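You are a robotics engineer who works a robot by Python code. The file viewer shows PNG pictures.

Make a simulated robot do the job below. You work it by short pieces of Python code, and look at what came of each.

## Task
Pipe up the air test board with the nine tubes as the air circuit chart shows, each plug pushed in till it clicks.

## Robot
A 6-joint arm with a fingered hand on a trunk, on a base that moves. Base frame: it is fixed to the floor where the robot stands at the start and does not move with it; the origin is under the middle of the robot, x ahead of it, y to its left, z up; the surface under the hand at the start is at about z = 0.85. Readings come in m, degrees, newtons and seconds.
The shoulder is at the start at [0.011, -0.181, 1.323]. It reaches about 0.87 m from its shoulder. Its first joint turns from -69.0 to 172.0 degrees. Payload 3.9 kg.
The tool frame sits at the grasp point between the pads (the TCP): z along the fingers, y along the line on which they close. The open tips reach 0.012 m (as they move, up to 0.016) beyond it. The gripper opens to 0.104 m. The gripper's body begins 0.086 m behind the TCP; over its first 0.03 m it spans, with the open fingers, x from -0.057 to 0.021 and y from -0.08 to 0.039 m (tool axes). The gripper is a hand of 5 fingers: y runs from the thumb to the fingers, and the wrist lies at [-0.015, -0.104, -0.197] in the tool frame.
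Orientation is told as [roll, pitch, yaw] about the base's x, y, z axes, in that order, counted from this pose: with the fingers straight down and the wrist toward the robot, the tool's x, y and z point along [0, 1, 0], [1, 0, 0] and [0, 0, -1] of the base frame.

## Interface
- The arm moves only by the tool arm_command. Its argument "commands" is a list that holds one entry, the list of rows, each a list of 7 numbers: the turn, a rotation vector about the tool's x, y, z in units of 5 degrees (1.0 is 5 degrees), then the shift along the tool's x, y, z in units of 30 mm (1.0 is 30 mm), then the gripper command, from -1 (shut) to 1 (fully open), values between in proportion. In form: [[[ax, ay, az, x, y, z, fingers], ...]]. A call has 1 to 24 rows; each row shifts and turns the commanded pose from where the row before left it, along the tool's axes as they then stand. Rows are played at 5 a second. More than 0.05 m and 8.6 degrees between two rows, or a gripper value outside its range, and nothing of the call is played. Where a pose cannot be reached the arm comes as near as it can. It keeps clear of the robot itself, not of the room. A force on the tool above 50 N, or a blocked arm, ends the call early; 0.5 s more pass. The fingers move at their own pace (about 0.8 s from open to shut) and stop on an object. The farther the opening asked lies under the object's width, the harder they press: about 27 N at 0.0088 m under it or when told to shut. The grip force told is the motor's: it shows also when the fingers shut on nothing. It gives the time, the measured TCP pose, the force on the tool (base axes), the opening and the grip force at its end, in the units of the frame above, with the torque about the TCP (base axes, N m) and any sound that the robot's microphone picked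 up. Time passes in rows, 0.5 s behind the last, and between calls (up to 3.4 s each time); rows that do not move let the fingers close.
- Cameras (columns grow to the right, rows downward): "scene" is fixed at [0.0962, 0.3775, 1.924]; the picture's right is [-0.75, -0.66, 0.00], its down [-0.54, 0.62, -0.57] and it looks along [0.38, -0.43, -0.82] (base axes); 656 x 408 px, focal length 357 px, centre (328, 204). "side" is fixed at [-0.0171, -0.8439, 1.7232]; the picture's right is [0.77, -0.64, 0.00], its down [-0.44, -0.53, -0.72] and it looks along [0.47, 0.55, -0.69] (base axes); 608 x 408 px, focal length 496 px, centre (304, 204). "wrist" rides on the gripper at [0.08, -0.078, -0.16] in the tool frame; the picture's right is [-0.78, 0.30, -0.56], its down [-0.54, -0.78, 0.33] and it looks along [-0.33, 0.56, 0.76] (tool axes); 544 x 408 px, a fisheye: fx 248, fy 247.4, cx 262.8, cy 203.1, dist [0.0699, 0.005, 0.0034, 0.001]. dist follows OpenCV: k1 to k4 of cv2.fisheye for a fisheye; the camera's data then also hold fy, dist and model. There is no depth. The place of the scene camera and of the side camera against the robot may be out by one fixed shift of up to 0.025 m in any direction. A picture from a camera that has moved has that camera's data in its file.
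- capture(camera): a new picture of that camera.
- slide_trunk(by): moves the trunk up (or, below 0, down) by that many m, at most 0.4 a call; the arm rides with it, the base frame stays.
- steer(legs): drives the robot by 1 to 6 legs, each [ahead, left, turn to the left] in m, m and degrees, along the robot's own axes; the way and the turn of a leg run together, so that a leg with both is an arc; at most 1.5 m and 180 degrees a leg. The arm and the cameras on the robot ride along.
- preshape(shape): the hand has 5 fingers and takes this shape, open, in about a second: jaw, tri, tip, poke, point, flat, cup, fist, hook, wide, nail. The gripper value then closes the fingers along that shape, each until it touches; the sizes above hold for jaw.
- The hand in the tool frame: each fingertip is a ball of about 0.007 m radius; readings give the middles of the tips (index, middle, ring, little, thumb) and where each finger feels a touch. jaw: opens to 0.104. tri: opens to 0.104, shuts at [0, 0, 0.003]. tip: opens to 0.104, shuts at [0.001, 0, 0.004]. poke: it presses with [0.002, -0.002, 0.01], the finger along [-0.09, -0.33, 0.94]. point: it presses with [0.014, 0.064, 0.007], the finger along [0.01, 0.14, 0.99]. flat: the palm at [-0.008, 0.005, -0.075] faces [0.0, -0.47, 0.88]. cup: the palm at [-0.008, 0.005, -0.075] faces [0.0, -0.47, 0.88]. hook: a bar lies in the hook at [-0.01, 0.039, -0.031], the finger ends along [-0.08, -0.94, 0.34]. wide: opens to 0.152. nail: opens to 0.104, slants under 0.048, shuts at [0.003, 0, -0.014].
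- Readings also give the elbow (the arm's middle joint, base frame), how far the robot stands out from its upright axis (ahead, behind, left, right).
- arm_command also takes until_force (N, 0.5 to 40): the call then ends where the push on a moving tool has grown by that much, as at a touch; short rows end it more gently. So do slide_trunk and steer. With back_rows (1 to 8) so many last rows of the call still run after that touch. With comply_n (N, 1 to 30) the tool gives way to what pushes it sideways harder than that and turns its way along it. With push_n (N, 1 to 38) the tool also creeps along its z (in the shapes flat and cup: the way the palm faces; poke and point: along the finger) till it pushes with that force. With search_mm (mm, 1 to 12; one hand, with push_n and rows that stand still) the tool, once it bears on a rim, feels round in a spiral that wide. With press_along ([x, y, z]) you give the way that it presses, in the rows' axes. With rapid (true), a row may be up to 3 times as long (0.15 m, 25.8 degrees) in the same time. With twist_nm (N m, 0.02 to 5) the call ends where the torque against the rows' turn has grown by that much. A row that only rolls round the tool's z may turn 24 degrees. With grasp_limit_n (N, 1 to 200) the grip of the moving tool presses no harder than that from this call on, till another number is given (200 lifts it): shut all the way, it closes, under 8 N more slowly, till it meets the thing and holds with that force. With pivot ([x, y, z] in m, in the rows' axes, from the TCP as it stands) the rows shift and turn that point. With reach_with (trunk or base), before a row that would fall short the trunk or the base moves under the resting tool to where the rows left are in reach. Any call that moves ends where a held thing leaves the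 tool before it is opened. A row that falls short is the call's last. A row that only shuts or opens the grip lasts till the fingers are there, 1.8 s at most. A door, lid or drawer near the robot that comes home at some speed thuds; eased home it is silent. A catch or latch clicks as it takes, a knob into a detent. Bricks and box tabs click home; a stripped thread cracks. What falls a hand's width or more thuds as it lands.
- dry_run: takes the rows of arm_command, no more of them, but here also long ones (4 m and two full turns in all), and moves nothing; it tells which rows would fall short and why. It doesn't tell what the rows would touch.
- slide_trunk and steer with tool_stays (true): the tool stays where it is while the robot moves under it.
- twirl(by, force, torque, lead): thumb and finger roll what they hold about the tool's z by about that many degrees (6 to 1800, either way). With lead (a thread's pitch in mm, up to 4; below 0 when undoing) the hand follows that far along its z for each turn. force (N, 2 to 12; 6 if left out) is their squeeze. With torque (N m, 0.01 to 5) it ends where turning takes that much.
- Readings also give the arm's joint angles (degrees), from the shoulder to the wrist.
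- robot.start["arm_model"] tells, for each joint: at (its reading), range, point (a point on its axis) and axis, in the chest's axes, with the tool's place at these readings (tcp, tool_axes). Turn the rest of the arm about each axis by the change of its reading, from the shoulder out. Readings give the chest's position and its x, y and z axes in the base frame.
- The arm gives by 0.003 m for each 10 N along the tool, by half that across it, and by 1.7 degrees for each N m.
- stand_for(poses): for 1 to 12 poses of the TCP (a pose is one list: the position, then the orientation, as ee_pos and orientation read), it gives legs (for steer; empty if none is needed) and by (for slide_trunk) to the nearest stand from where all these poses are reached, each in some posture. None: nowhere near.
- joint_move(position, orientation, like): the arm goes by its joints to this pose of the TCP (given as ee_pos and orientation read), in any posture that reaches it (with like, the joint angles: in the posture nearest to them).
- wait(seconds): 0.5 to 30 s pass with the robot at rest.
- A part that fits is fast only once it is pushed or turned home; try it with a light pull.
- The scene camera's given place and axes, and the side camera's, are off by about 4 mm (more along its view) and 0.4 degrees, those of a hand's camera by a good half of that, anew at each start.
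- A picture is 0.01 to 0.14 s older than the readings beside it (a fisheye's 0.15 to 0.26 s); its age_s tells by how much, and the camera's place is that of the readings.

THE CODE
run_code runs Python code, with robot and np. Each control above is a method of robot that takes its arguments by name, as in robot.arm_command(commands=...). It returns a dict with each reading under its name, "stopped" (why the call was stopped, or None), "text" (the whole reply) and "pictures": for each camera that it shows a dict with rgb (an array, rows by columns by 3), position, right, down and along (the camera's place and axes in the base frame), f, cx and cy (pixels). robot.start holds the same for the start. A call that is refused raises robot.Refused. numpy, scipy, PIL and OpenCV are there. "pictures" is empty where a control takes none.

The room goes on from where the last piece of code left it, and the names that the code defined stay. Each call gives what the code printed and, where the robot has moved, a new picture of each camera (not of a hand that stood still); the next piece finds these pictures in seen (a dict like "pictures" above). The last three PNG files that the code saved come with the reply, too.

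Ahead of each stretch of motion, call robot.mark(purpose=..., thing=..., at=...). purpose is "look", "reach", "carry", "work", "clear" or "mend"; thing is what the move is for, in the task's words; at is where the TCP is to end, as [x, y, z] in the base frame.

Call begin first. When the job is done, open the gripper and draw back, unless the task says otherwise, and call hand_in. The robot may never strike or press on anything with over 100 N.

Request:
begin()

```text
The code runs in /workdir/runs/start0.
clock: 0.0
ee_pos: [0.3623, -0.2499, 1.3182]
orientation: [0.1, -0.1, 0.0]
wrist_force: [1.0, 0.4, 0.3]
moment: [0.01, -0.03, -0.01]
grip_width: 0.1038
finger_force: 0.2
shape: jaw
fingertips: [[0.0059, 0.0588, 0.0019], [-0.0109, 0.0592, 0.0041], [-0.028, 0.059, 0.0004], [-0.0425, 0.0572, -0.0191], [-0.0003, -0.0592, 0.0025]]
joint angles: [11.4, 139.5, 0.0, 120.1, -57.6, 44.0, -152.0]
elbow: [-0.0075, -0.3963, 1.5746]
trunk travel left (down, up): [-0.425, 0.032]
robot x, y, heading: [-0.0007, -0.0004, 0.1]
stands out: [0.439, 0.284, 0.284, 0.478]
chest position: [-0.0295, -0.0042, 1.3218]
chest axes: [[1.0, 0.0, -0.0033], [0.0, 1.0, 0.0031], [0.0033, -0.0031, 1.0]]
at 0 s; pictures: scene, wrist, side
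```

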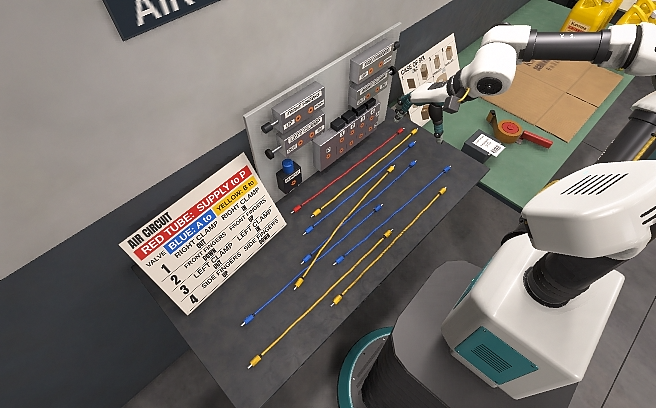

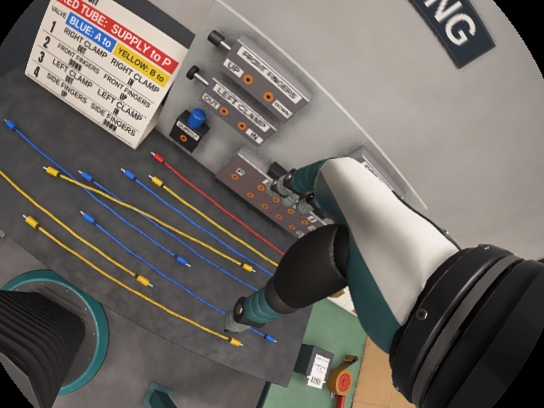

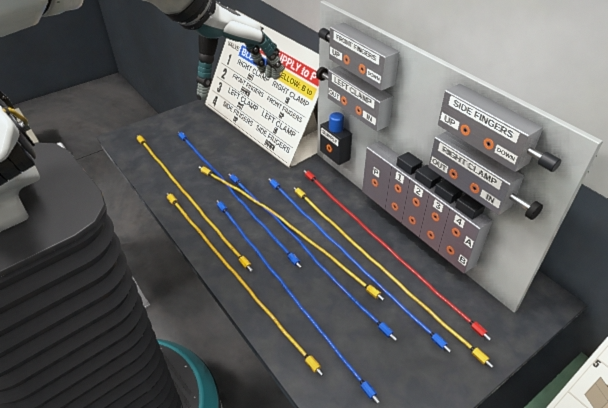

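```python
import cv2, json
from PIL import Image
print(robot.start.keys())
for k,v in robot.start.items():
    if k not in('pictures','text'): print(k,v)
P=robot.start['pictures']
for k,p in P.items():
    print(k,{a:b for a,b in p.items() if a!='rgb'})
def zoom(p,box,s,name):
    im=p['rgb'] if isinstance(p,dict) else p
    x0,y0,x1,y1=box
    c=cv2.resize(im[y0:y1,x0:x1],None,fx=s,fy=s,interpolation=cv2.INTER_CUBIC)
    Image.fromarray(c).save(name)
zoom(P['scene'],(110,140,300,330),6,'a.png')
zoom(P['side'],(300,0,608,320),4,'b.png')
zoom(P['wrist'],(0,0,340,250),4,'c.png')
```

```text
dict_keys(['stopped', 'text', 'clock', 'ee_pos', 'orientation', 'wrist_force', 'moment', 'grip_width', 'finger_force', 'shape', 'fingertips', 'joint angles', 'elbow', 'trunk travel left (down, up)', 'robot x, y, heading', 'stands out', 'chest position', 'chest axes', 'pictures', 'arm_model'])
stopped None
clock 0.0
ee_pos [0.3623, -0.2499, 1.3182]
orientation [0.1, -0.1, 0.0]
wrist_force [1.0, 0.4, 0.3]
moment [0.01, -0.03, -0.01]
grip_width 0.1038
finger_force 0.2
shape jaw
fingertips [[0.0059, 0.0588, 0.0019], [-0.0109, 0.0592, 0.0041], [-0.028, 0.059, 0.0004], [-0.0425, 0.0572, -0.0191], [-0.0003, -0.0592, 0.0025]]
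joint angles [11.4, 139.5, 0.0, 120.1, -57.6, 44.0, -152.0]
elbow [-0.0075, -0.3963, 1.5746]
trunk travel left (down, up) [-0.425, 0.032]
robot x, y, heading [-0.0007, -0.0004, 0.1]
stands out [0.439, 0.284, 0.284, 0.478]
chest position [-0.0295, -0.0042, 1.3218]
chest axes [[1.0, 0.0, -0.0033], [0.0, 1.0, 0.0031], [0.0033, -0.0031, 1.0]]
arm_model {'at': [11.37, 139.45, 0.0, 120.11, -57.55, 43.98, -151.99], 'range': [[-66.0, 170.0], [-23.0, 147.0], [0.0, 0.0], [2.0, 144.0], [-164.0, 164.0], [-115.0, 115.0], [-172.0, 172.0]], 'point': [[0.0403, -0.1075, 0.0014], [0.0403, -0.1772, 0.0016], [0.0254, -0.2415, 0.0758], [0.02, -0.3915, 0.2547], [0.1204, -0.3767, 0.2571], [0.2875, -0.2552, 0.1972], [0.3208, -0.2554, 0.1534]], 'axis': [[0.0, -1.0, 0.0031], [-0.9804, -0.0006, -0.1969], [0.0, 0.0, 0.0], [-0.128, 0.7618, 0.635], [0.9232, 0.3255, -0.2044], [-0.3745, 0.8814, -0.288], [0.6043, -0.0035, -0.7967]], 'slides': [False, False, False, False, False, False, False], 'tcp': [0.3926, -0.2411, 0.0003], 'tool_axes': [[-0.0004, 1.0, -0.0047], [1.0, 0.0004, 0.0032], [0.0032, -0.0047, -1.0]]}
scene {'position': array([0.0962, 0.3775, 1.924 ]), 'right': array([-0.7546, -0.6562,  0.    ]), 'down': array([-0.537 ,  0.6175, -0.5747]), 'along': array([ 0.3771, -0.4336, -0.8184]), 'f': 356.9, 'cx': 328.0, 'cy': 204.0, 'age_s': 0.03}
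wrist {'position': array([ 0.2852, -0.1688,  1.4782]), 'right': array([ 0.297 , -0.7769,  0.5551]), 'down': array([-0.7763, -0.535 , -0.3334]), 'along': array([ 0.5561, -0.3319, -0.762 ]), 'f': 248.0, 'cx': 262.8, 'cy': 203.1, 'fy': 247.4, 'dist': array([0.0699, 0.005 , 0.0034, 0.001 ]), 'model': 'fisheye', 'age_s': 0.195}
side {'position': array([-0.0171, -0.8439,  1.7232]), 'right': array([ 0.7653, -0.6436,  0.    ]), 'down': array([-0.4439, -0.5278, -0.7241]), 'along': array([ 0.4661,  0.5542, -0.6897]), 'f': 496.0, 'cx': 304.0, 'cy': 204.0, 'age_s': 0.038}
at 0 s; pictures: a.png, b.png, c.png
```

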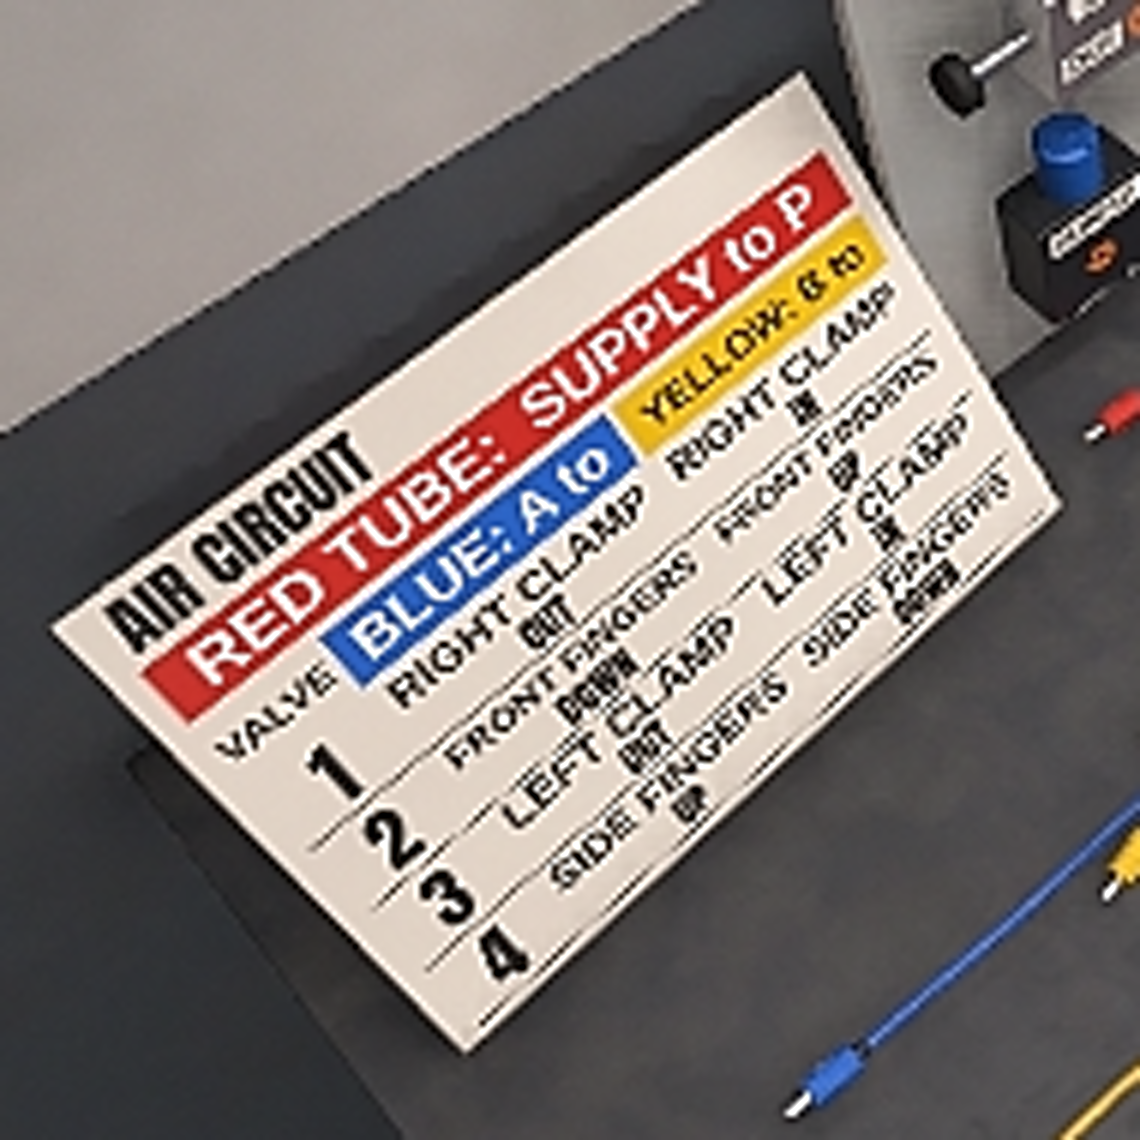

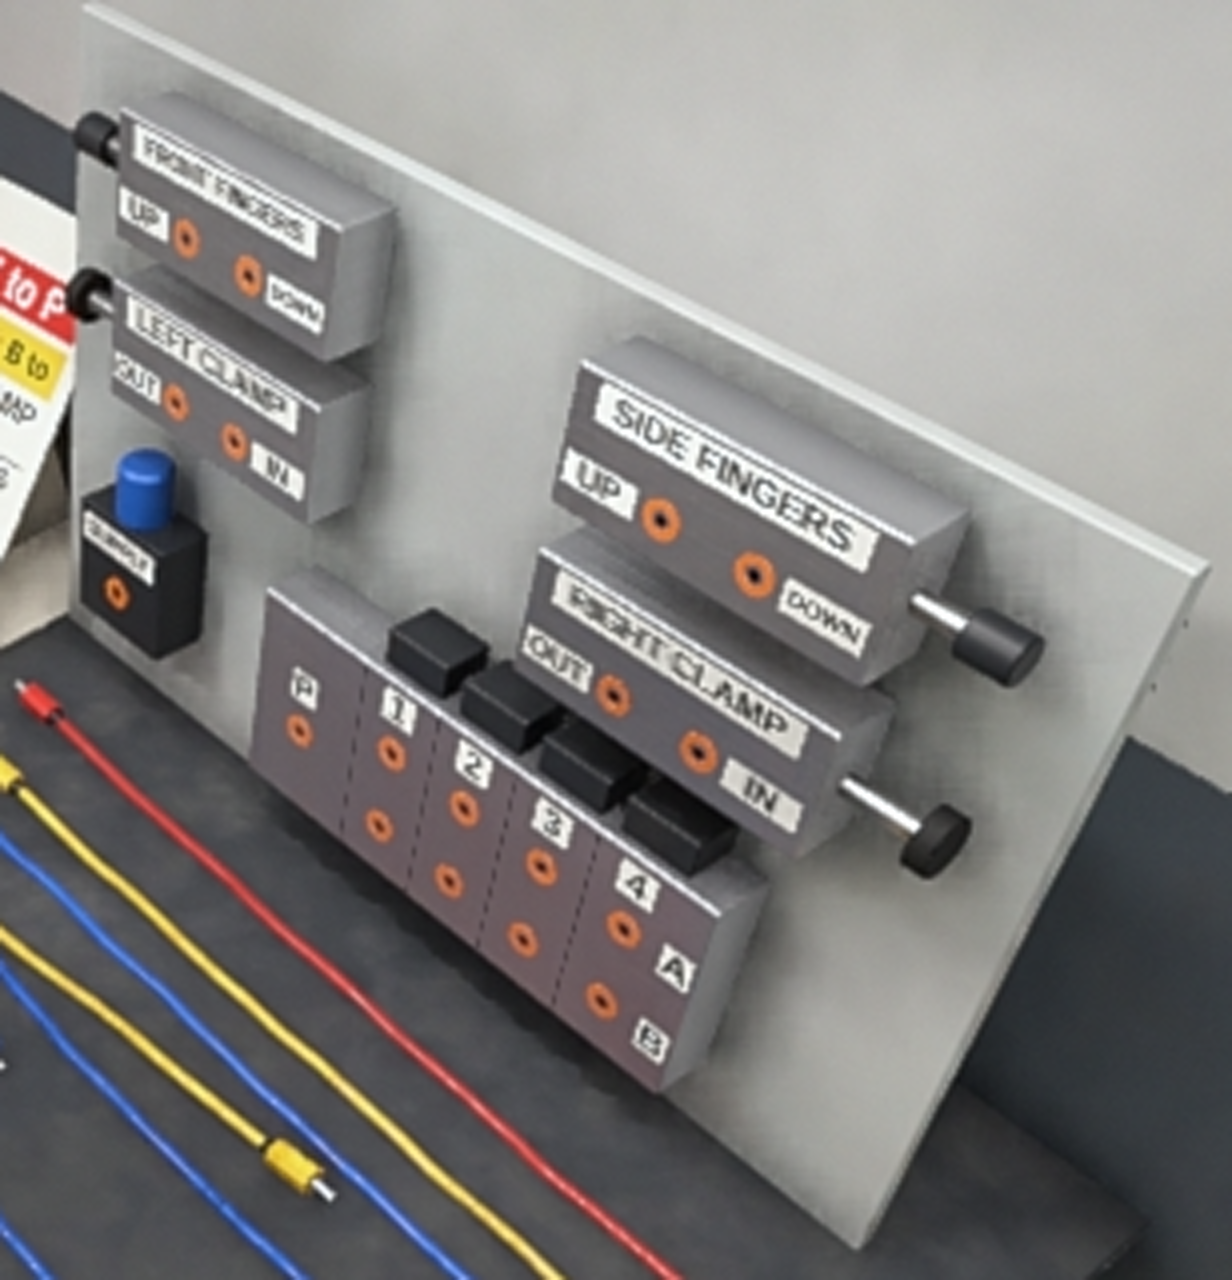

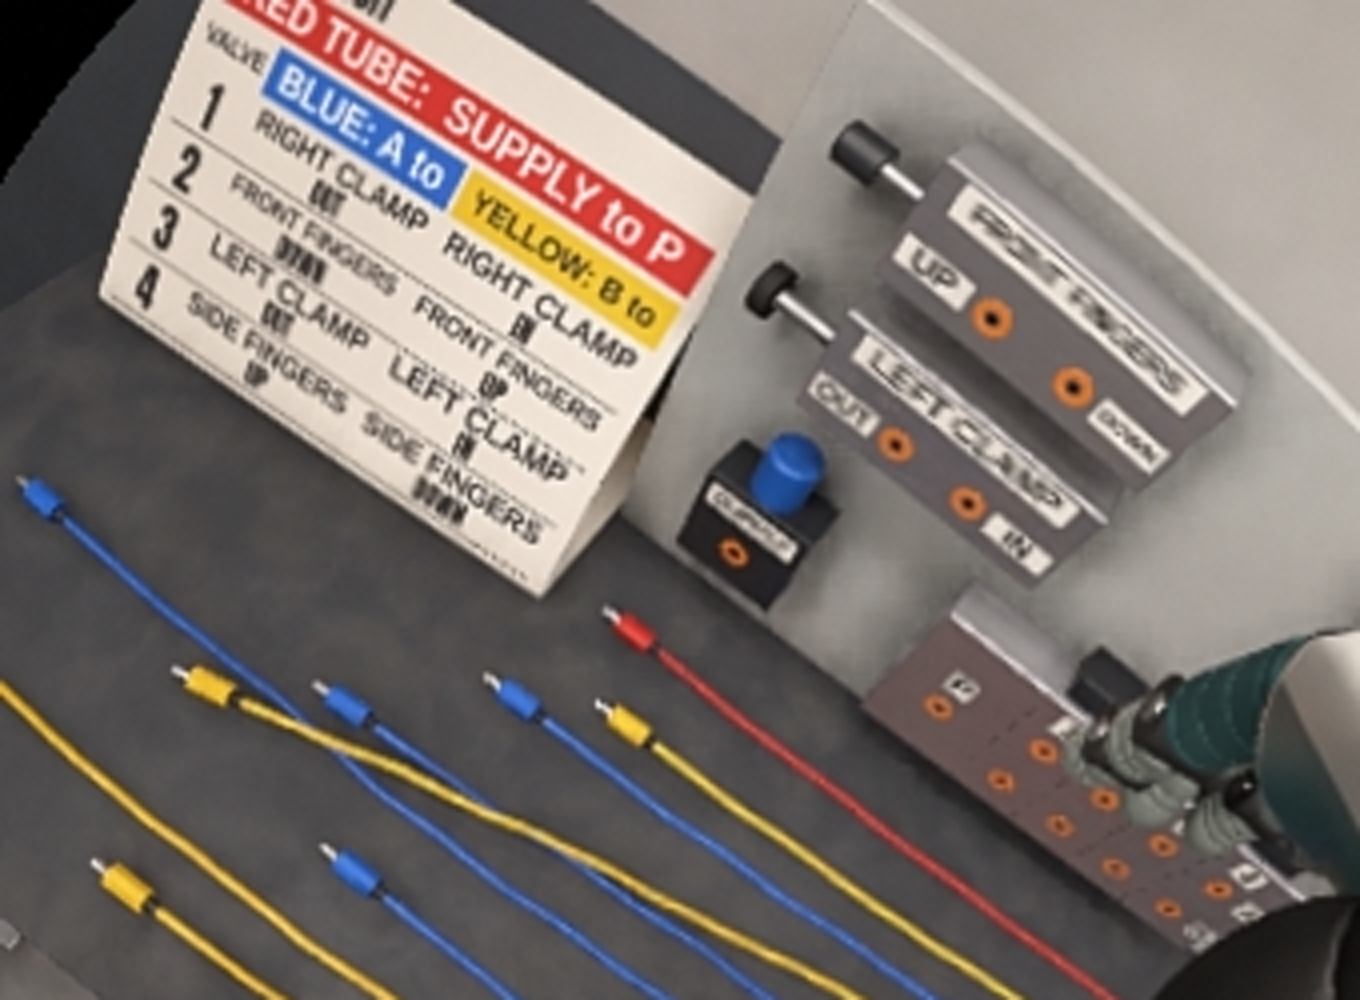

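```python
zoom(P['scene'],(230,10,470,380),4,'a.png')
zoom(P['side'],(120,110,520,408),4,'b.png')
zoom(P['wrist'],(0,100,340,380),4,'c.png')
```

```text
at 0 s; pictures: a.png, b.png, c.png
```

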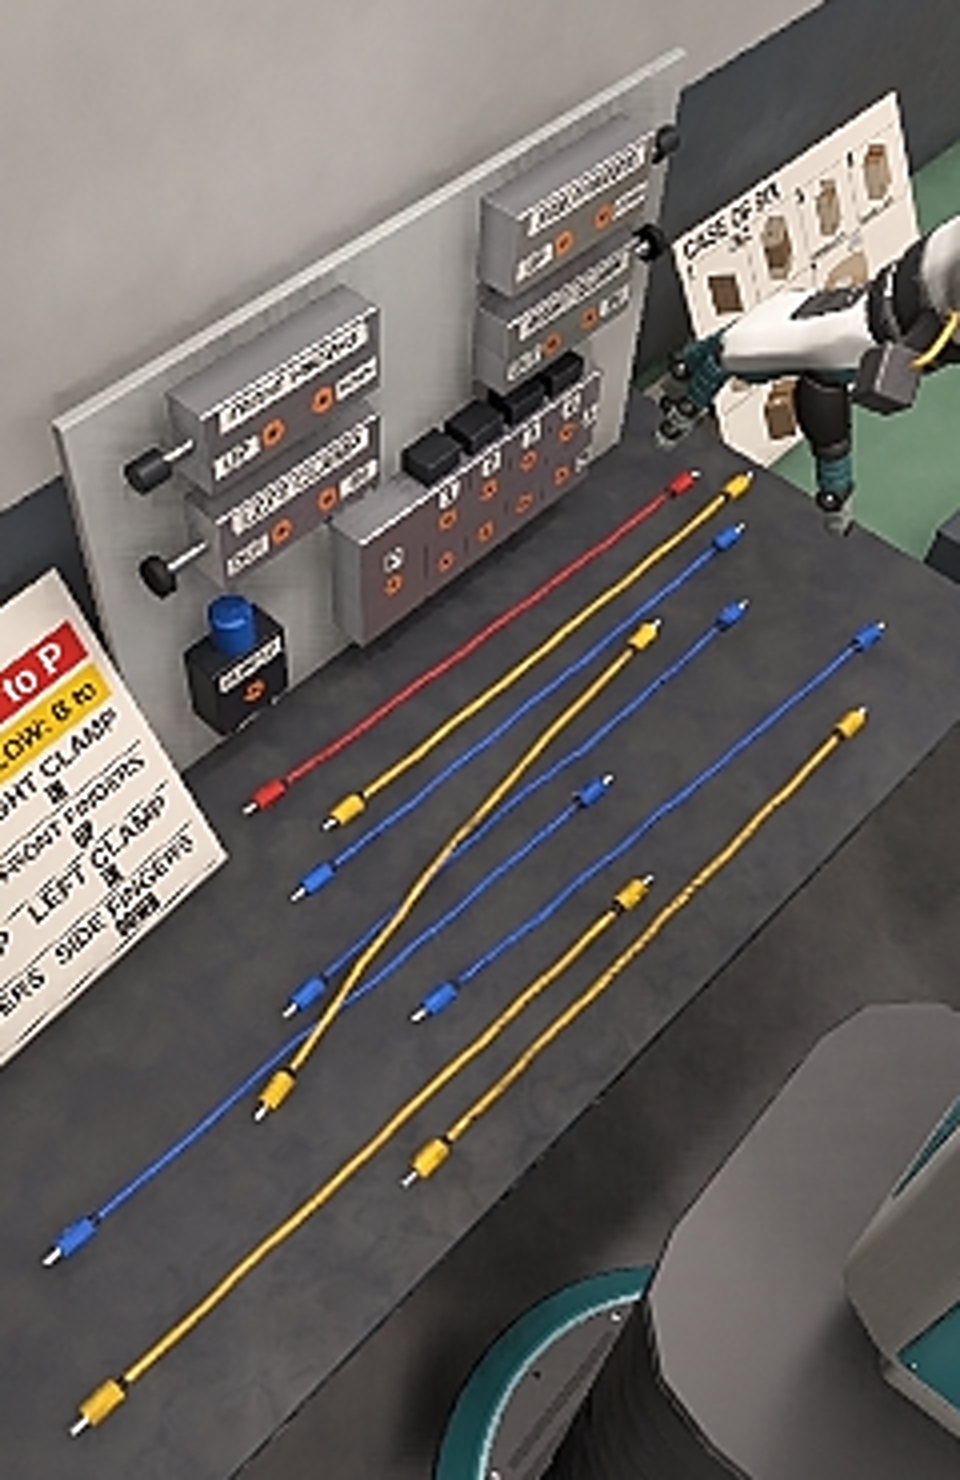

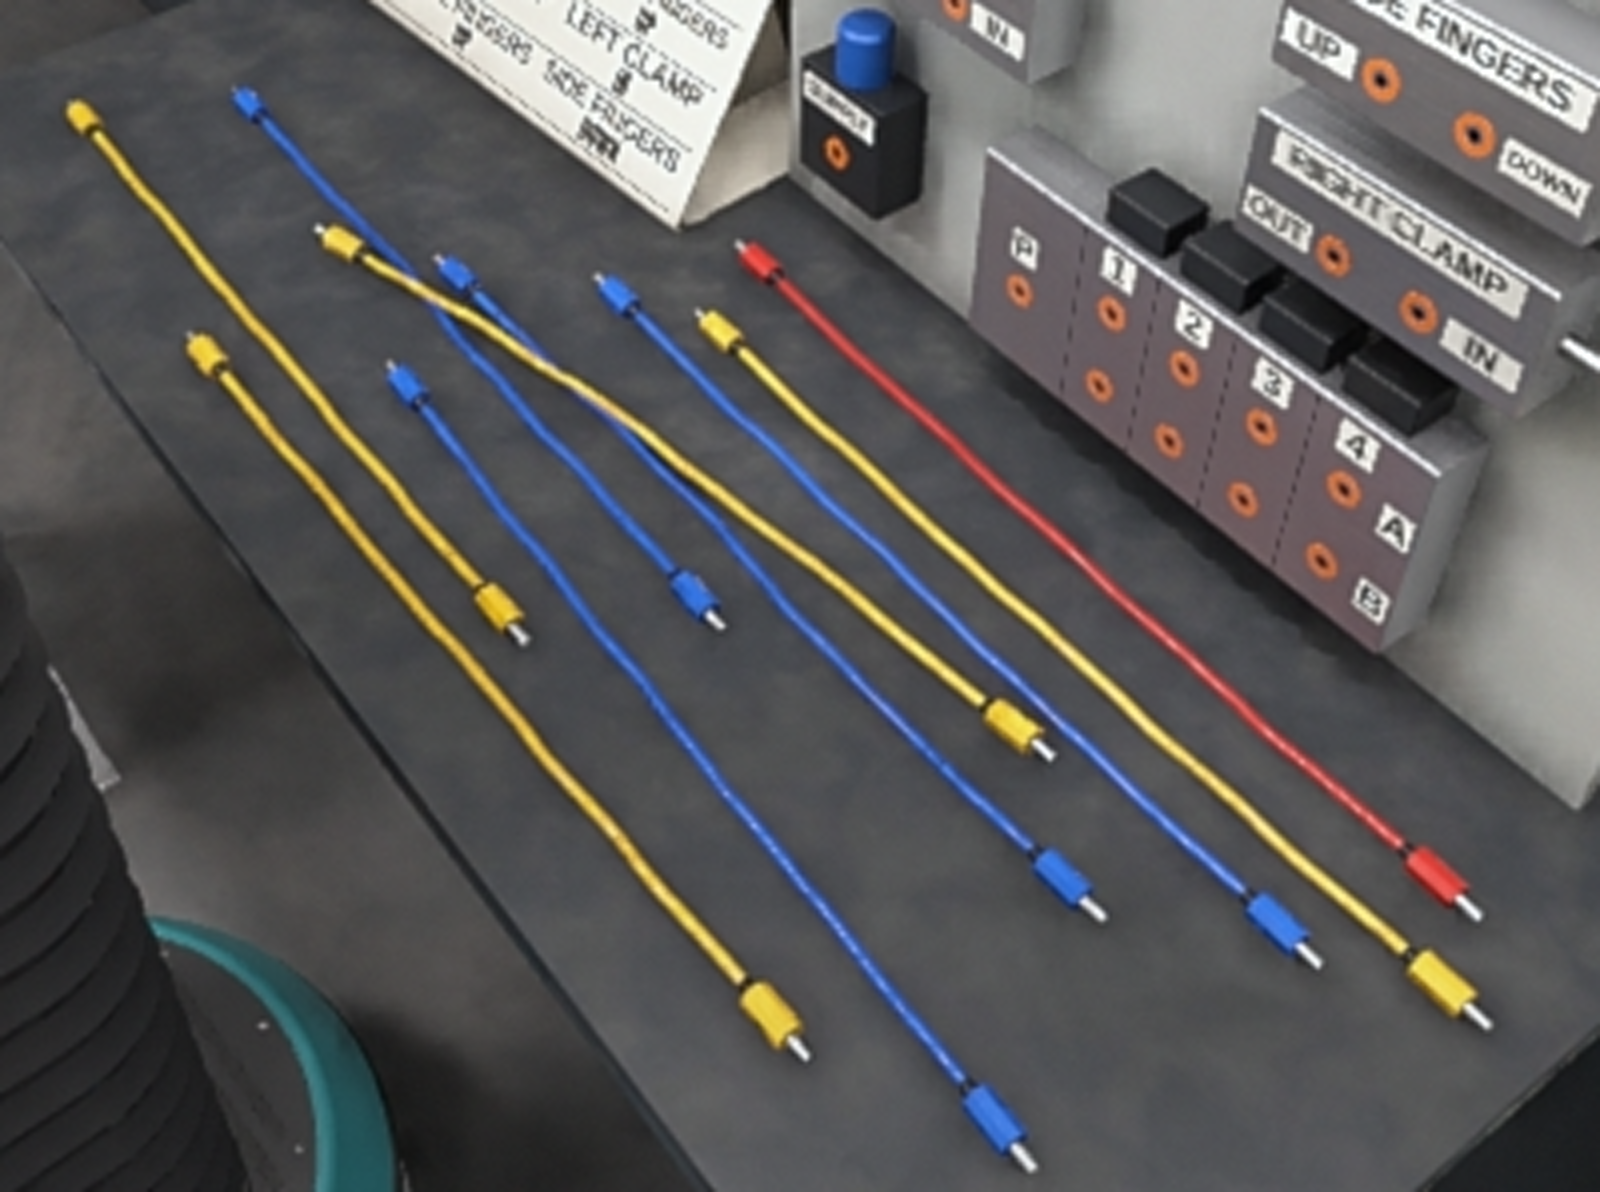

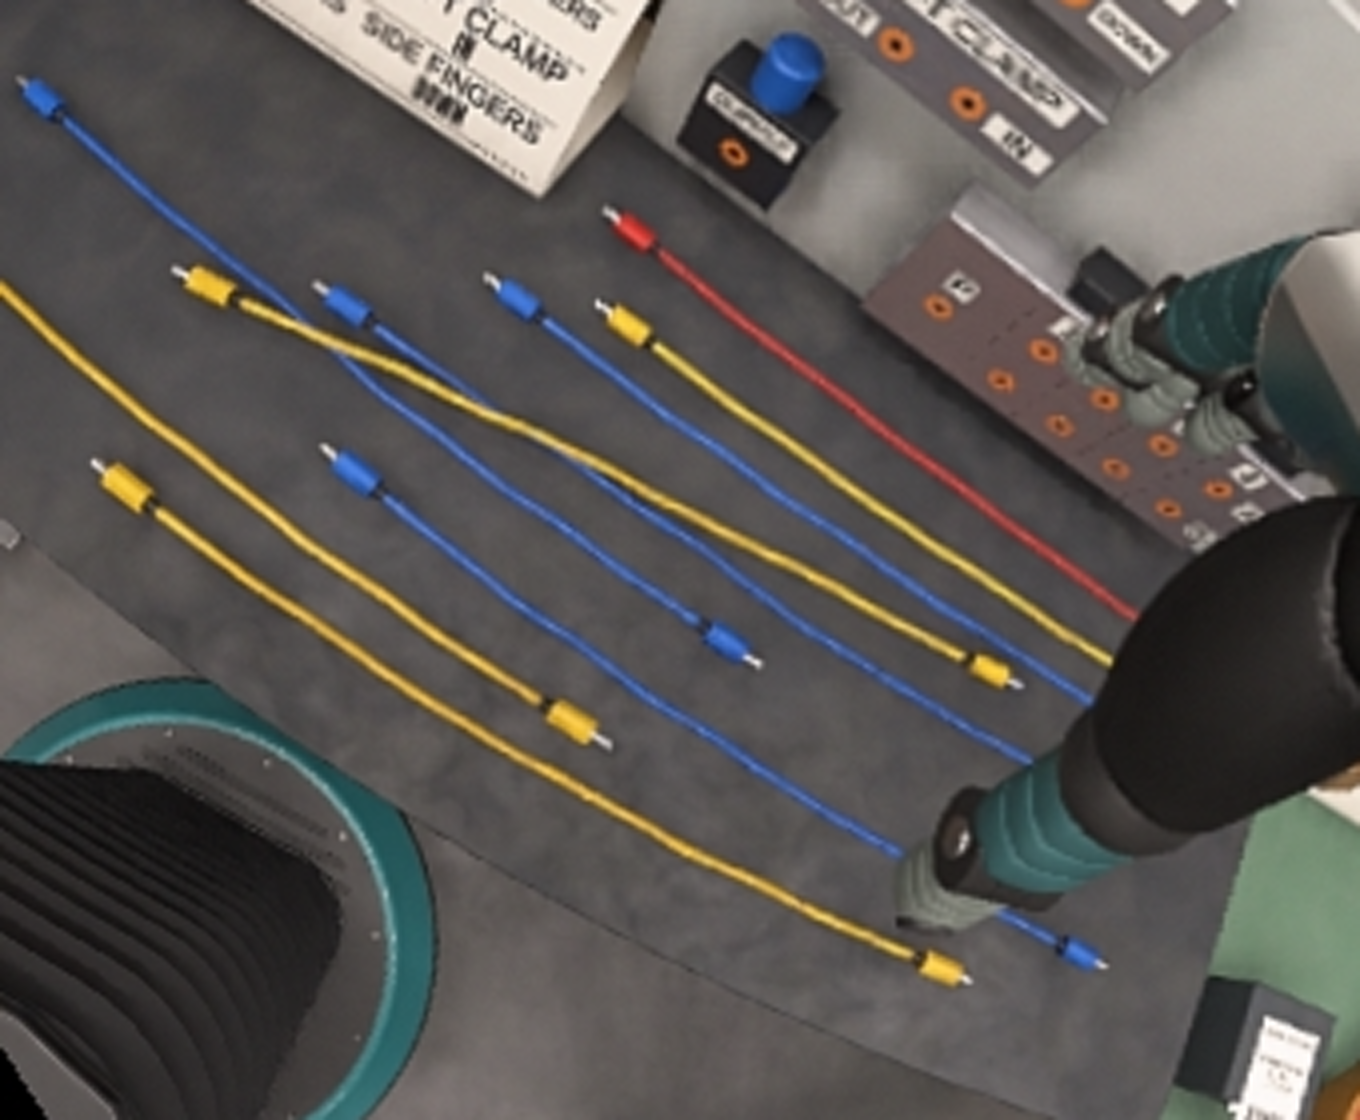

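```python
from scipy.spatial.transform import Rotation as Rot
from scipy.optimize import least_squares
np.set_printoptions(precision=4,suppress=True,linewidth=160)
def camR(p):
    M=np.array([p['right'],p['down'],p['along']],float)
    U,S,Vt=np.linalg.svd(M); return U@Vt
def proj(p,X):
    X=np.atleast_2d(X); c=(X-p['position'])@camR(p).T
    if p.get('model')=='fisheye':
        r=np.hypot(c[:,0],c[:,1]); th=np.arctan2(r,c[:,2]); k=p['dist']
        td=th*(1+k[0]*th**2+k[1]*th**4+k[2]*th**6+k[3]*th**8)
        s=td/np.maximum(r,1e-12)
        return np.c_[p['f']*c[:,0]*s+p['cx'],p['fy']*c[:,1]*s+p['cy']]
    return np.c_[p['f']*c[:,0]/c[:,2]+p['cx'],p['f']*c[:,1]/c[:,2]+p['cy']]
def ray(p,uv):
    uv=np.atleast_2d(np.array(uv,float))
    if p.get('model')=='fisheye':
        x=(uv[:,0]-p['cx'])/p['f']; y=(uv[:,1]-p['cy'])/p['fy']; td=np.hypot(x,y); k=p['dist']; th=td.copy()
        for i in range(20):
            f=th*(1+k[0]*th**2+k[1]*th**4+k[2]*th**6+k[3]*th**8)-td
            th-=f/(1+3*k[0]*th**2+5*k[1]*th**4+7*k[2]*th**6+9*k[3]*th**8)
        s=np.sin(th)/np.maximum(td,1e-12); d=np.c_[x*s,y*s,np.cos(th)]
    else:
        d=np.c_[(uv[:,0]-p['cx'])/p['f'],(uv[:,1]-p['cy'])/p['f'],np.ones(len(uv))]
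        d/=np.linalg.norm(d,axis=1)[:,None]
    return d@camR(p)
def tri(obs):
    A=np.zeros((3,3)); b=np.zeros(3)
    for p,uv in obs:
        d=ray(p,uv)[0]; M=np.eye(3)-np.outer(d,d); A+=M; b+=M@p['position']
    X=np.linalg.solve(A,b)
    return X,[ (proj(p,X)[0]-uv).round(1) for p,uv in obs]
def onz(p,uv,z):
    d=ray(p,uv); t=(z-p['position'][2])/d[:,2]; return np.squeeze(p['position']+d*t[:,None])
def ring_centroid(im,uv,r=5):
    u,v=uv
    for it in range(3):
        x0,y0=int(u-r-1),int(v-r-1)
        w=im[max(y0,0):y0+2*int(r)+4,max(x0,0):x0+2*int(r)+4].astype(float)
        yy,xx=np.mgrid[max(y0,0):max(y0,0)+w.shape[0],max(x0,0):max(x0,0)+w.shape[1]]+0.5
        o=np.clip(w[...,0]-w[...,2]-25,0,None)*(np.hypot(xx-u,yy-v)<=r)
        u,v=(o*xx).sum()/o.sum(),(o*yy).sum()/o.sum()
    return np.array([u,v])
side_z={'FU':(187,238),'FD':(248,275),'LO':(176,402),'LI':(235,441),'SU':(661,521),'SD':(755,575),'RO':(613,694),'RI':(699,752),'S':(116,592),'P':(299,730),'A1':(391,752),'A2':(463,808),'A3':(541,866),'A4':(624,929),'B1':(379,825),'B2':(449,881),'B3':(522,939),'B4':(601,1001)}
scene_z={'FU':(274,433),'FD':(322,400),'LO':(282,532),'LI':(327,498),'SU':(564,242),'SD':(603,215),'RO':(552,343),'RI':(589,317),'S':(254,690),'P':(393,585),'A1':(448,519),'A2':(489,489),'A3':(528,461),'A4':(566,432),'B1':(446,561),'B2':(485,532),'B3':(524,503),'B4':(561,474)}
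wr_z={'FU':(992,318),'FD':(1073,386),'LO':(896,444),'LI':(968,503),'S':(734,552),'P':(938,706),'A1':(1044,750),'A2':(1104,799),'A3':(1162,845),'A4':(1218,889),'B1':(1001,780),'B2':(1059,825),'B3':(1115,868),'B4':(1169,908)}
obs0={}
for k in side_z:
    o={}
    o['side']=ring_centroid(P['side']['rgb'],np.array(side_z[k])/4+[300,0],7)
    o['scene']=ring_centroid(P['scene']['rgb'],np.array(scene_z[k])/4+[230,10],4.5)
    if k in wr_z: o['wrist']=ring_centroid(P['wrist']['rgb'],np.array(wr_z[k])/4,6)
    obs0[k]=o
    X,e=tri([(P[c],o[c]) for c in ('side','scene')])
    print(k,X,e, (proj(P['wrist'],X)[0]-o['wrist']).round(1) if 'wrist' in o else '')
```

```text
FU [ 0.6767 -0.162   1.2247] [array([ 1.1, -1.4]), array([0.5, 1.2])] [-2.1 -2.2]
FD [ 0.6734 -0.2114  1.2248] [array([ 1.1, -1.4]), array([0.5, 1.1])] [-1.3 -1.5]
LO [ 0.6769 -0.1622  1.1253] [array([ 1.2, -1.3]), array([0.6, 1.1])] [-2.6 -0.7]
LI [ 0.6742 -0.212   1.1248] [array([ 1.2, -1.3]), array([0.5, 1.1])] [-2.  -0.2]
SU [ 0.6567 -0.4799  1.2247] [array([ 1.1, -1.2]), array([0.3, 0.8])] 
SD [ 0.6534 -0.5298  1.2249] [array([ 1.1, -1.1]), array([0.2, 0.7])] 
RO [ 0.6569 -0.48    1.1252] [array([ 1.1, -1.1]), array([0.3, 0.8])] 
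RI [ 0.6536 -0.5301  1.1255] [array([ 1.1, -1.1]), array([0.3, 0.7])] 
S [ 0.6801 -0.1186  0.9653] [array([ 1.3, -1.2]), array([0.6, 1.1])] [-2.9  0.5]
P [ 0.6694 -0.2872  0.9685] [array([ 1.2, -1.1]), array([0.5, 0.9])] [-1.4  1.3]
A1 [ 0.6655 -0.3566  1.0002] [array([ 1.2, -1.2]), array([0.5, 0.9])] [-0.6  1.5]
A2 [ 0.6613 -0.4113  1.0008] [array([ 1.2, -1.1]), array([0.4, 0.8])] [-0.1  2. ]
A3 [ 0.6582 -0.4658  0.9999] [array([ 1.1, -1.1]), array([0.4, 0.8])] [0.2 2.4]
A4 [ 0.6554 -0.5199  0.9997] [array([ 1.2, -1.1]), array([0.4, 0.7])] [0.  2.1]
B1 [ 0.6654 -0.3567  0.9455] [array([ 1.2, -1.1]), array([0.5, 0.9])] [-1.1  1.7]
B2 [ 0.6619 -0.4112  0.9456] [array([ 1.3, -1.2]), array([0.5, 0.9])] [-0.5  2. ]
B3 [ 0.6587 -0.4659  0.9455] [array([ 1.2, -1.1]), array([0.4, 0.8])] [-0.   2.2]
B4 [ 0.6545 -0.5207  0.9466] [array([ 1.2, -1.1]), array([0.4, 0.8])] [0.5 2.6]
at 0 s; pictures: none, as the robot has not moved
```

```python
zoom(P['side'],(420,310,500,380),14,'a.png')
zoom(P['side'],(295,345,395,408),12,'b.png')
zoom(P['scene'],(230,270,350,380),10,'c.png')
# plug body centres
sc={'R_L':(267,795),'R_R':(682,483),'Y1_L':(346,810),'Y1_R':(737,485),'B1_L':(317,880),'B1_R':(726,538),'Y2_L':(278,1090),'Y2_R':(644,635),'B2_L':(307,995),'B2_R':(730,615),'B3_L':(73,1238),'B3_R':(592,792),'B4_L':(438,1000),'B4_R':(866,637),'Y3_L':(101,1403),'Y3_R':(631,893),'Y4_L':(429,1158),'Y4_R':(851,724)}
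sd={'R_L':(758,261),'R_R':(1436,876),'Y1_L':(719,331),'Y1_R':(1442,984),'B1_L':(617,293),'B1_R':(1277,923),'Y2_L':(341,243),'Y2_R':(1013,727),'B2_L':(454,275),'B2_R':(1062,877),'B3_L':(248,104),'B3_R':(693,594),'B4_L':(407,384),'B4_R':(994,1117),'Y3_L':(83,117),'Y3_R':(499,607),'Y4_L':(207,355),'Y4_R':(772,1016)}
wr={'R_L':(634,230),'Y1_L':(628,325),'B1_L':(518,299),'Y2_L':(210,286),'Y2_R':(990,670),'B2_L':(348,305),'B3_L':(42,99),'B3_R':(727,641),'B4_L':(356,472),'B4_R':(1080,953),'Y3_R':(573,723),'Y4_L':(126,486),'Y4_R':(941,969)}
obs1={}
for k in sc:
    o={'scene':np.array(sc[k])/4+[230,10],'side':np.array(sd[k])/4+[120,110]}
    if k in wr:o['wrist']=np.array(wr[k])/4+[0,100]
    obs1[k]=o
    X,e=tri([(P[c],o[c]) for c in ('side','scene')])
    print(k,X,e, (proj(P['wrist'],X)[0]-o['wrist']).round(1) if 'wrist' in o else '')
```

```text
R_L [ 0.6434 -0.0872  0.8764] [array([ 1.5, -1.3]), array([0.8, 1.2])] [-3.5  0.9]
R_R [ 0.5915 -0.656   0.8782] [array([ 1.2, -1.1]), array([0.4, 0.7])] 
Y1_L [ 0.5807 -0.1222  0.8748] [array([ 1.5, -1.3]), array([0.8, 1.2])] [-3.5  1.4]
Y1_R [ 0.5466 -0.6924  0.8767] [array([ 1.5, -1.3]), array([0.5, 0.8])] 
B1_L [ 0.5517 -0.0526  0.8759] [array([ 1.3, -1. ]), array([0.7, 1. ])] [-4.6  1.2]
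B1_R [ 0.5135 -0.6217  0.8755] [array([ 1.4, -1.2]), array([0.5, 0.7])] 
Y2_L [0.4439 0.1066 0.8756] [array([ 1.9, -1.4]), array([1.2, 1.6])] [-6.3  1.6]
Y2_R [ 0.4998 -0.4596  0.8767] [array([ 1.6, -1.4]), array([0.7, 1. ])] [-0.6  3.7]
B2_L [0.4833 0.0319 0.8745] [array([ 1.8, -1.3]), array([1.1, 1.4])] [-6.2  1.7]
B2_R [ 0.4532 -0.5375  0.875 ] [array([ 1.4, -1.1]), array([0.5, 0.7])] 
B3_L [0.4778 0.2875 0.8739] [array([ 1.9, -1.4]), array([1.4, 1.9])] [-6.6 -0.1]
B3_R [ 0.4295 -0.2807  0.8747] [array([ 1.5, -1.1]), array([0.7, 0.9])] [-3.   3.8]
B4_L [ 0.4018 -0.035   0.8737] [array([ 1.6, -1.1]), array([0.9, 1.1])] [-5.7  2.5]
B4_R [ 0.3399 -0.602   0.8732] [array([ 1.2, -1. ]), array([0.5, 0.6])] [-1.1  4.3]
Y3_L [0.3788 0.3502 0.8732] [array([ 2. , -1.2]), array([1.5, 2. ])] 
Y3_R [ 0.3421 -0.2188  0.8744] [array([ 1.8, -1.3]), array([0.9, 1.1])] [-4.   3.4]
Y4_L [0.3218 0.0698 0.872 ] [array([ 2. , -1.2]), array([1.2, 1.5])] [-6.2  3. ]
Y4_R [ 0.2963 -0.501   0.8726] [array([ 1.3, -1. ]), array([0.6, 0.6])] [-1.6  4.9]
at 0 s; pictures: a.png, b.png, c.png
```

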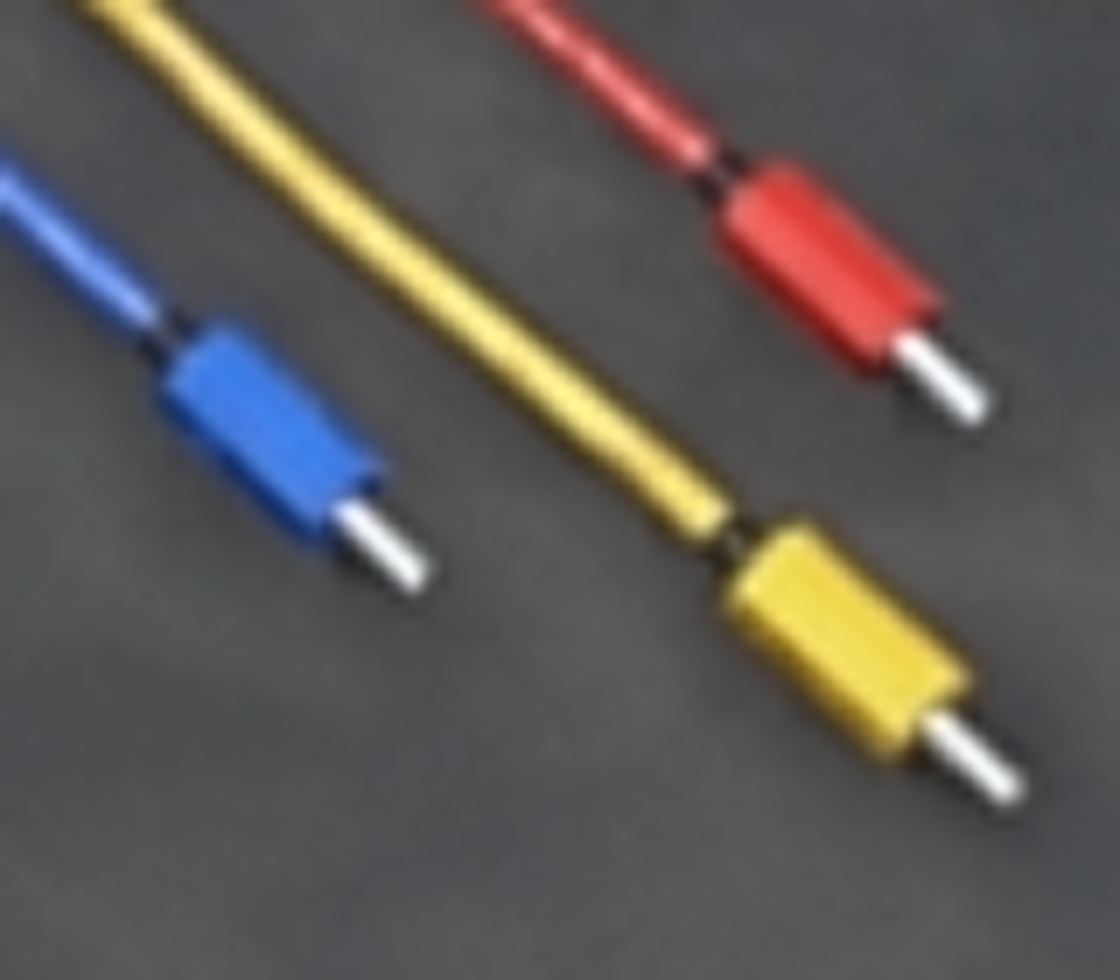

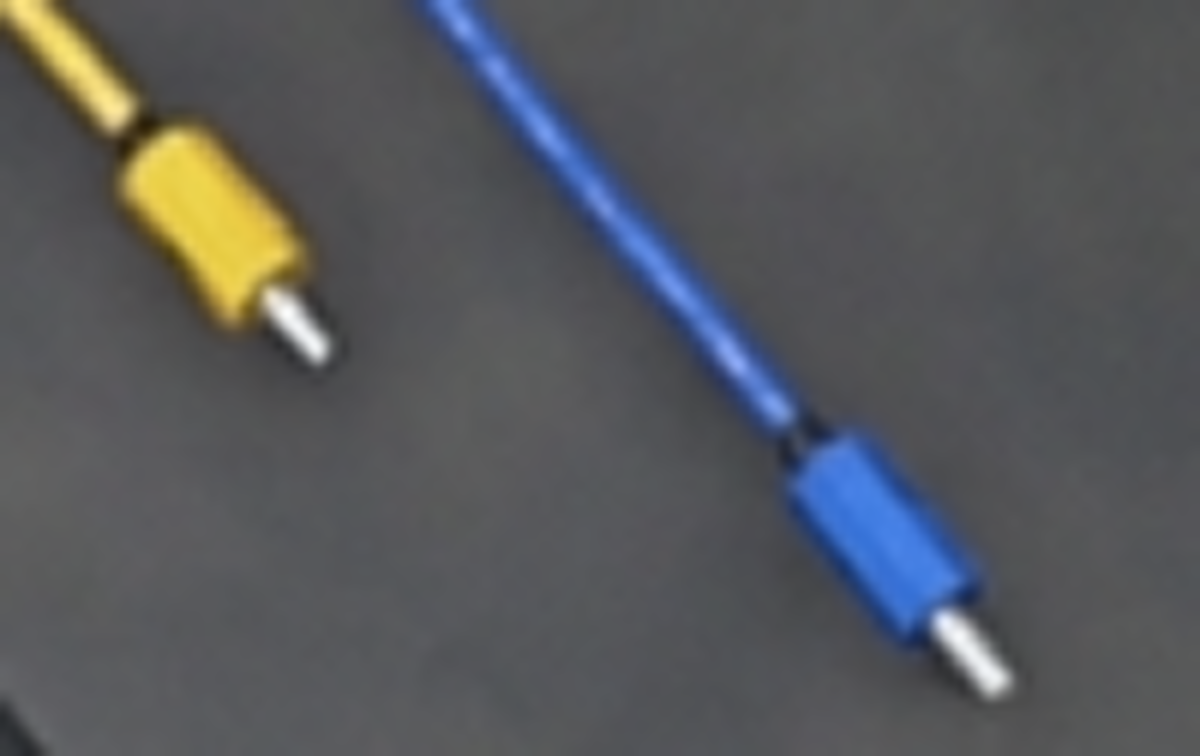

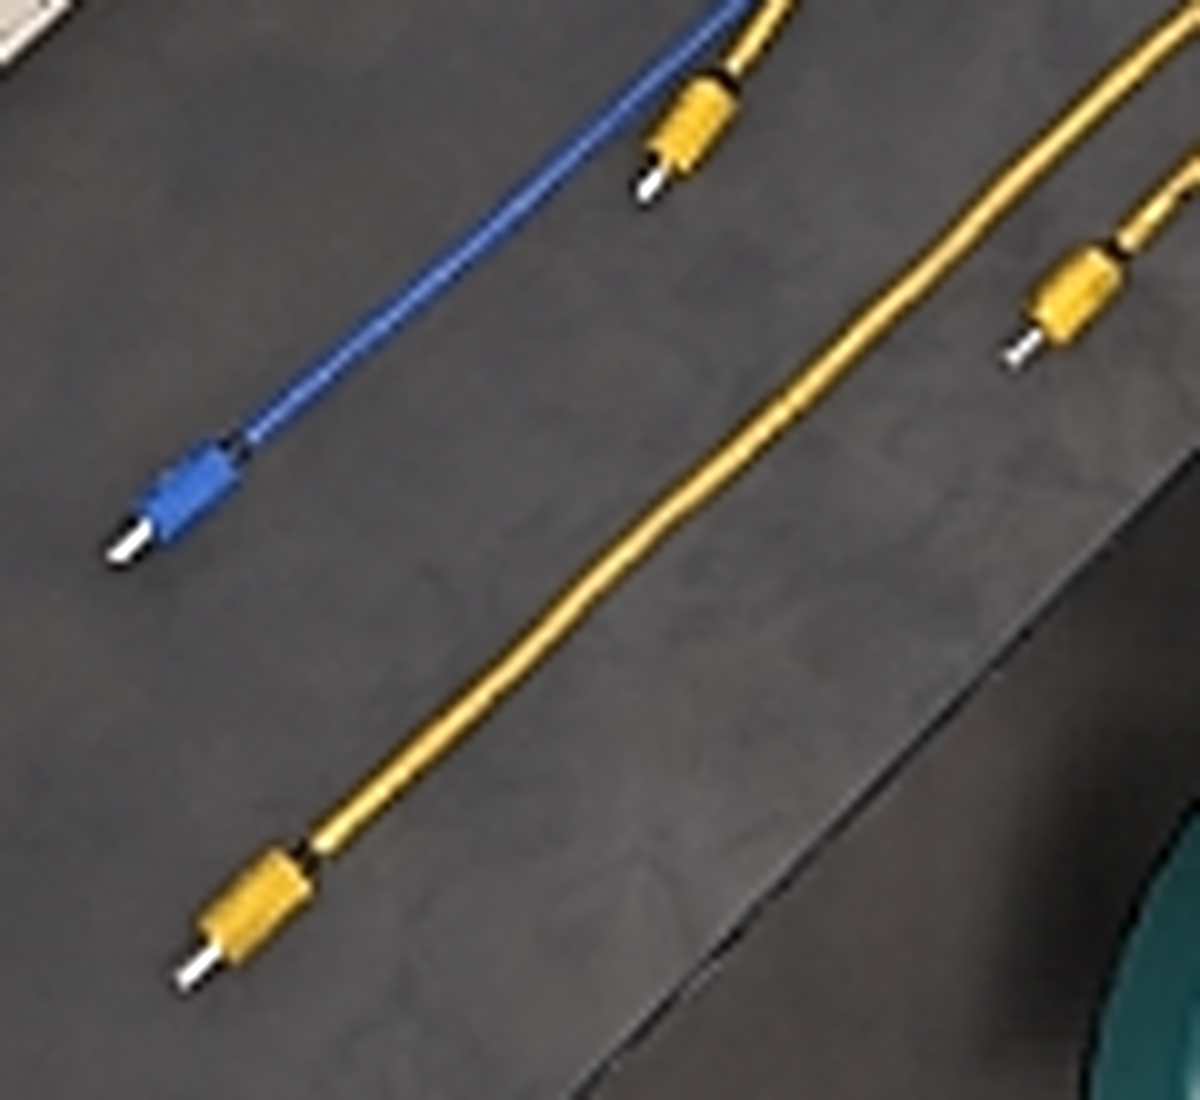

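```python
AM=robot.start['arm_model']
JI=[0,1,3,4,5,6]
q_at=np.array(AM['at']); pts=np.array(AM['point']); axs=np.array(AM['axis']); rng=np.array(AM['range'])
def orth(M):
    U,S,Vt=np.linalg.svd(M); return U@Vt
Rt0=orth(np.array(AM['tool_axes']).T); tcp0=np.array(AM['tcp'])
print(Rt0)
R0=np.array([[0,1,0],[1,0,0],[0,0,-1]],float).T
def ori2R(o): return Rot.from_euler('xyz',o,degrees=True).as_matrix()@R0
def R2ori(R): return Rot.from_matrix(R@R0.T).as_euler('xyz',degrees=True)
def rodr(a,t):
    K=np.array([[0,-a[2],a[1]],[a[2],0,-a[0]],[-a[1],a[0],0]]); return np.eye(3)+np.sin(t)*K+(1-np.cos(t))*K@K
axn=axs/np.maximum(np.linalg.norm(axs,axis=1),1e-9)[:,None]
def fk(q,full=False):
    R=np.eye(3); t=np.zeros(3); Ps=[];As=[]
    for i in JI:
        Ps.append(R@pts[i]+t); As.append(R@axn[i])
        Ri=rodr(axn[i],np.radians(q[i]-q_at[i])); ti=pts[i]-Ri@pts[i]
        t=R@ti+t; R=R@Ri
    if full: return R@tcp0+t,R@Rt0,np.array(Ps),np.array(As)
    return R@tcp0+t,R@Rt0
def ik(p,R,q0,iters=60):
    q=np.array(q0,float).copy()
    for it in range(iters):
        pp,RR,Ps,As=fk(q,True)
        e=np.r_[p-pp,0.3*Rot.from_matrix(R@RR.T).as_rotvec()]
        if np.linalg.norm(e)<1e-5:break
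        J=np.r_[np.cross(As,pp-Ps).T,0.3*As.T]
        dq=J.T@np.linalg.solve(J@J.T+1e-4*np.eye(6),e)
        dq*=min(1,0.4/np.abs(dq).max())
        q[JI]+=np.degrees(dq); q=np.clip(q,rng[:,0],rng[:,1])
    return q,np.linalg.norm(e)
p_,R_,Ps,As=fk(q_at,True); print(Ps,As)
# wrist centre
def closest(p1,a1,p2,a2):
    t=np.linalg.lstsq(np.c_[a1,-a2],p2-p1,rcond=None)[0]; return p1+t[0]*a1,p2+t[1]*a2
for i in range(5): print(i,closest(Ps[i],As[i],Ps[i+1],As[i+1]))
print('flange axis in tool',Rt0.T@As[5], 'pt',Rt0.T@(Ps[5]-tcp0),Rt0.T@(Ps[4]-tcp0))
# table corners, board
for n,c,uv in [('front edge','side',(102,146)),('front edge','side',(293,402)),('right edge','side',(490,400)),('back right corner','side',(586,306)),('board right foot','side',(515,312)),('board left foot','side',(318,153)),('chart foot','side',(290,167)),('front right','scene',(488,168)),('back left','scene',(131,267)),('front','scene',(290,378)),('left','scene',(232,405))]:
    print(n,onz(P[c],uv,0.866))
```

```text
[[-0.0004  1.      0.0032]
 [ 1.      0.0004 -0.0047]
 [-0.0047  0.0032 -1.    ]]
[[ 0.0403 -0.1075  0.0014]
 [ 0.0403 -0.1772  0.0016]
 [ 0.02   -0.3915  0.2547]
 [ 0.1204 -0.3767  0.2571]
 [ 0.2875 -0.2552  0.1972]
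 [ 0.3208 -0.2554  0.1534]] [[ 0.     -1.      0.0031]
 [-0.9804 -0.0006 -0.1969]
 [-0.128   0.7618  0.635 ]
 [ 0.9232  0.3255 -0.2044]
 [-0.3745  0.8814 -0.288 ]
 [ 0.6043 -0.0035 -0.7967]]
0 (array([ 0.0403, -0.1772,  0.0016]), array([ 0.0403, -0.1772,  0.0016]))
1 (array([ 0.0695, -0.1772,  0.0075]), array([ 0.02  , -0.3915,  0.2547]))
2 (array([ 0.02  , -0.3915,  0.2547]), array([ 0.0308, -0.4083,  0.2769]))
3 (array([ 0.3106, -0.3096,  0.215 ]), array([ 0.3106, -0.3096,  0.215 ]))
4 (array([ 0.2875, -0.2552,  0.1972]), array([ 0.2875, -0.2552,  0.1972]))
flange axis in tool [0.     0.6018 0.7987] pt [-0.015  -0.0713 -0.1533] [-0.015  -0.1045 -0.1972]
front edge [0.2752 0.4002 0.866 ]
front edge [ 0.221  -0.5306  0.866 ]
right edge [ 0.4903 -0.7523  0.866 ]
back right corner [ 0.8108 -0.7624  0.866 ]
board right foot [ 0.686  -0.6765  0.866 ]
board left foot [ 0.726  -0.0214  0.866 ]
chart foot [ 0.6269 -0.019   0.866 ]
front right [ 0.2256 -0.7218  0.866 ]
back left [0.9    0.4207 0.866 ]
front [0.2846 0.3171 0.866 ]
left [0.3534 0.4615 0.866 ]
at 0 s; pictures: none, as the robot has not moved
```

```python
robot.mark(purpose='reach',thing='first tube plug',at=[0.3623,-0.2499,1.3182])
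r=robot.preshape(shape='tip'); print(r['text'])
C={c:robot.capture(camera=c)['pictures'][c] for c in ('scene','side','wrist')}
zoom(C['scene'],(380,60,500,160),10,'a.png')
zoom(C['side'],(150,0,320,120),8,'b.png')
zoom(C['wrist'],(200,120,544,408),4,'c.png')
```

```text
clock: 0.9
ee_pos: [0.3618, -0.2501, 1.318]
orientation: [0.1, -0.1, 0.0]
wrist_force: [0.1, 0.0, -1.1]
moment: [-0.01, -0.03, 0.02]
grip_width: 0.1033
finger_force: 0.0
shape: tip
fingertips: [[0.0004, 0.0577, 0.0029], [-0.009, -0.0046, -0.0418], [-0.0248, -0.0084, -0.0495], [-0.0364, -0.009, -0.0557], [-0.0003, -0.0592, 0.0025]]
joint angles: [11.5, 139.2, 0.0, 120.2, -57.7, 44.1, -151.8]
elbow: [-0.0094, -0.3961, 1.5741]
trunk travel left (down, up): [-0.425, 0.032]
robot x, y, heading: [-0.0007, -0.0004, 0.1]
stands out: [0.43, 0.284, 0.284, 0.479]
chest position: [-0.0296, -0.0042, 1.3218]
chest axes: [[1.0, 0.0, -0.0032], [0.0, 1.0, 0.0031], [0.0032, -0.0031, 1.0]]
at 1 s; pictures: scene, wrist, side, a.png, b.png, c.png
```

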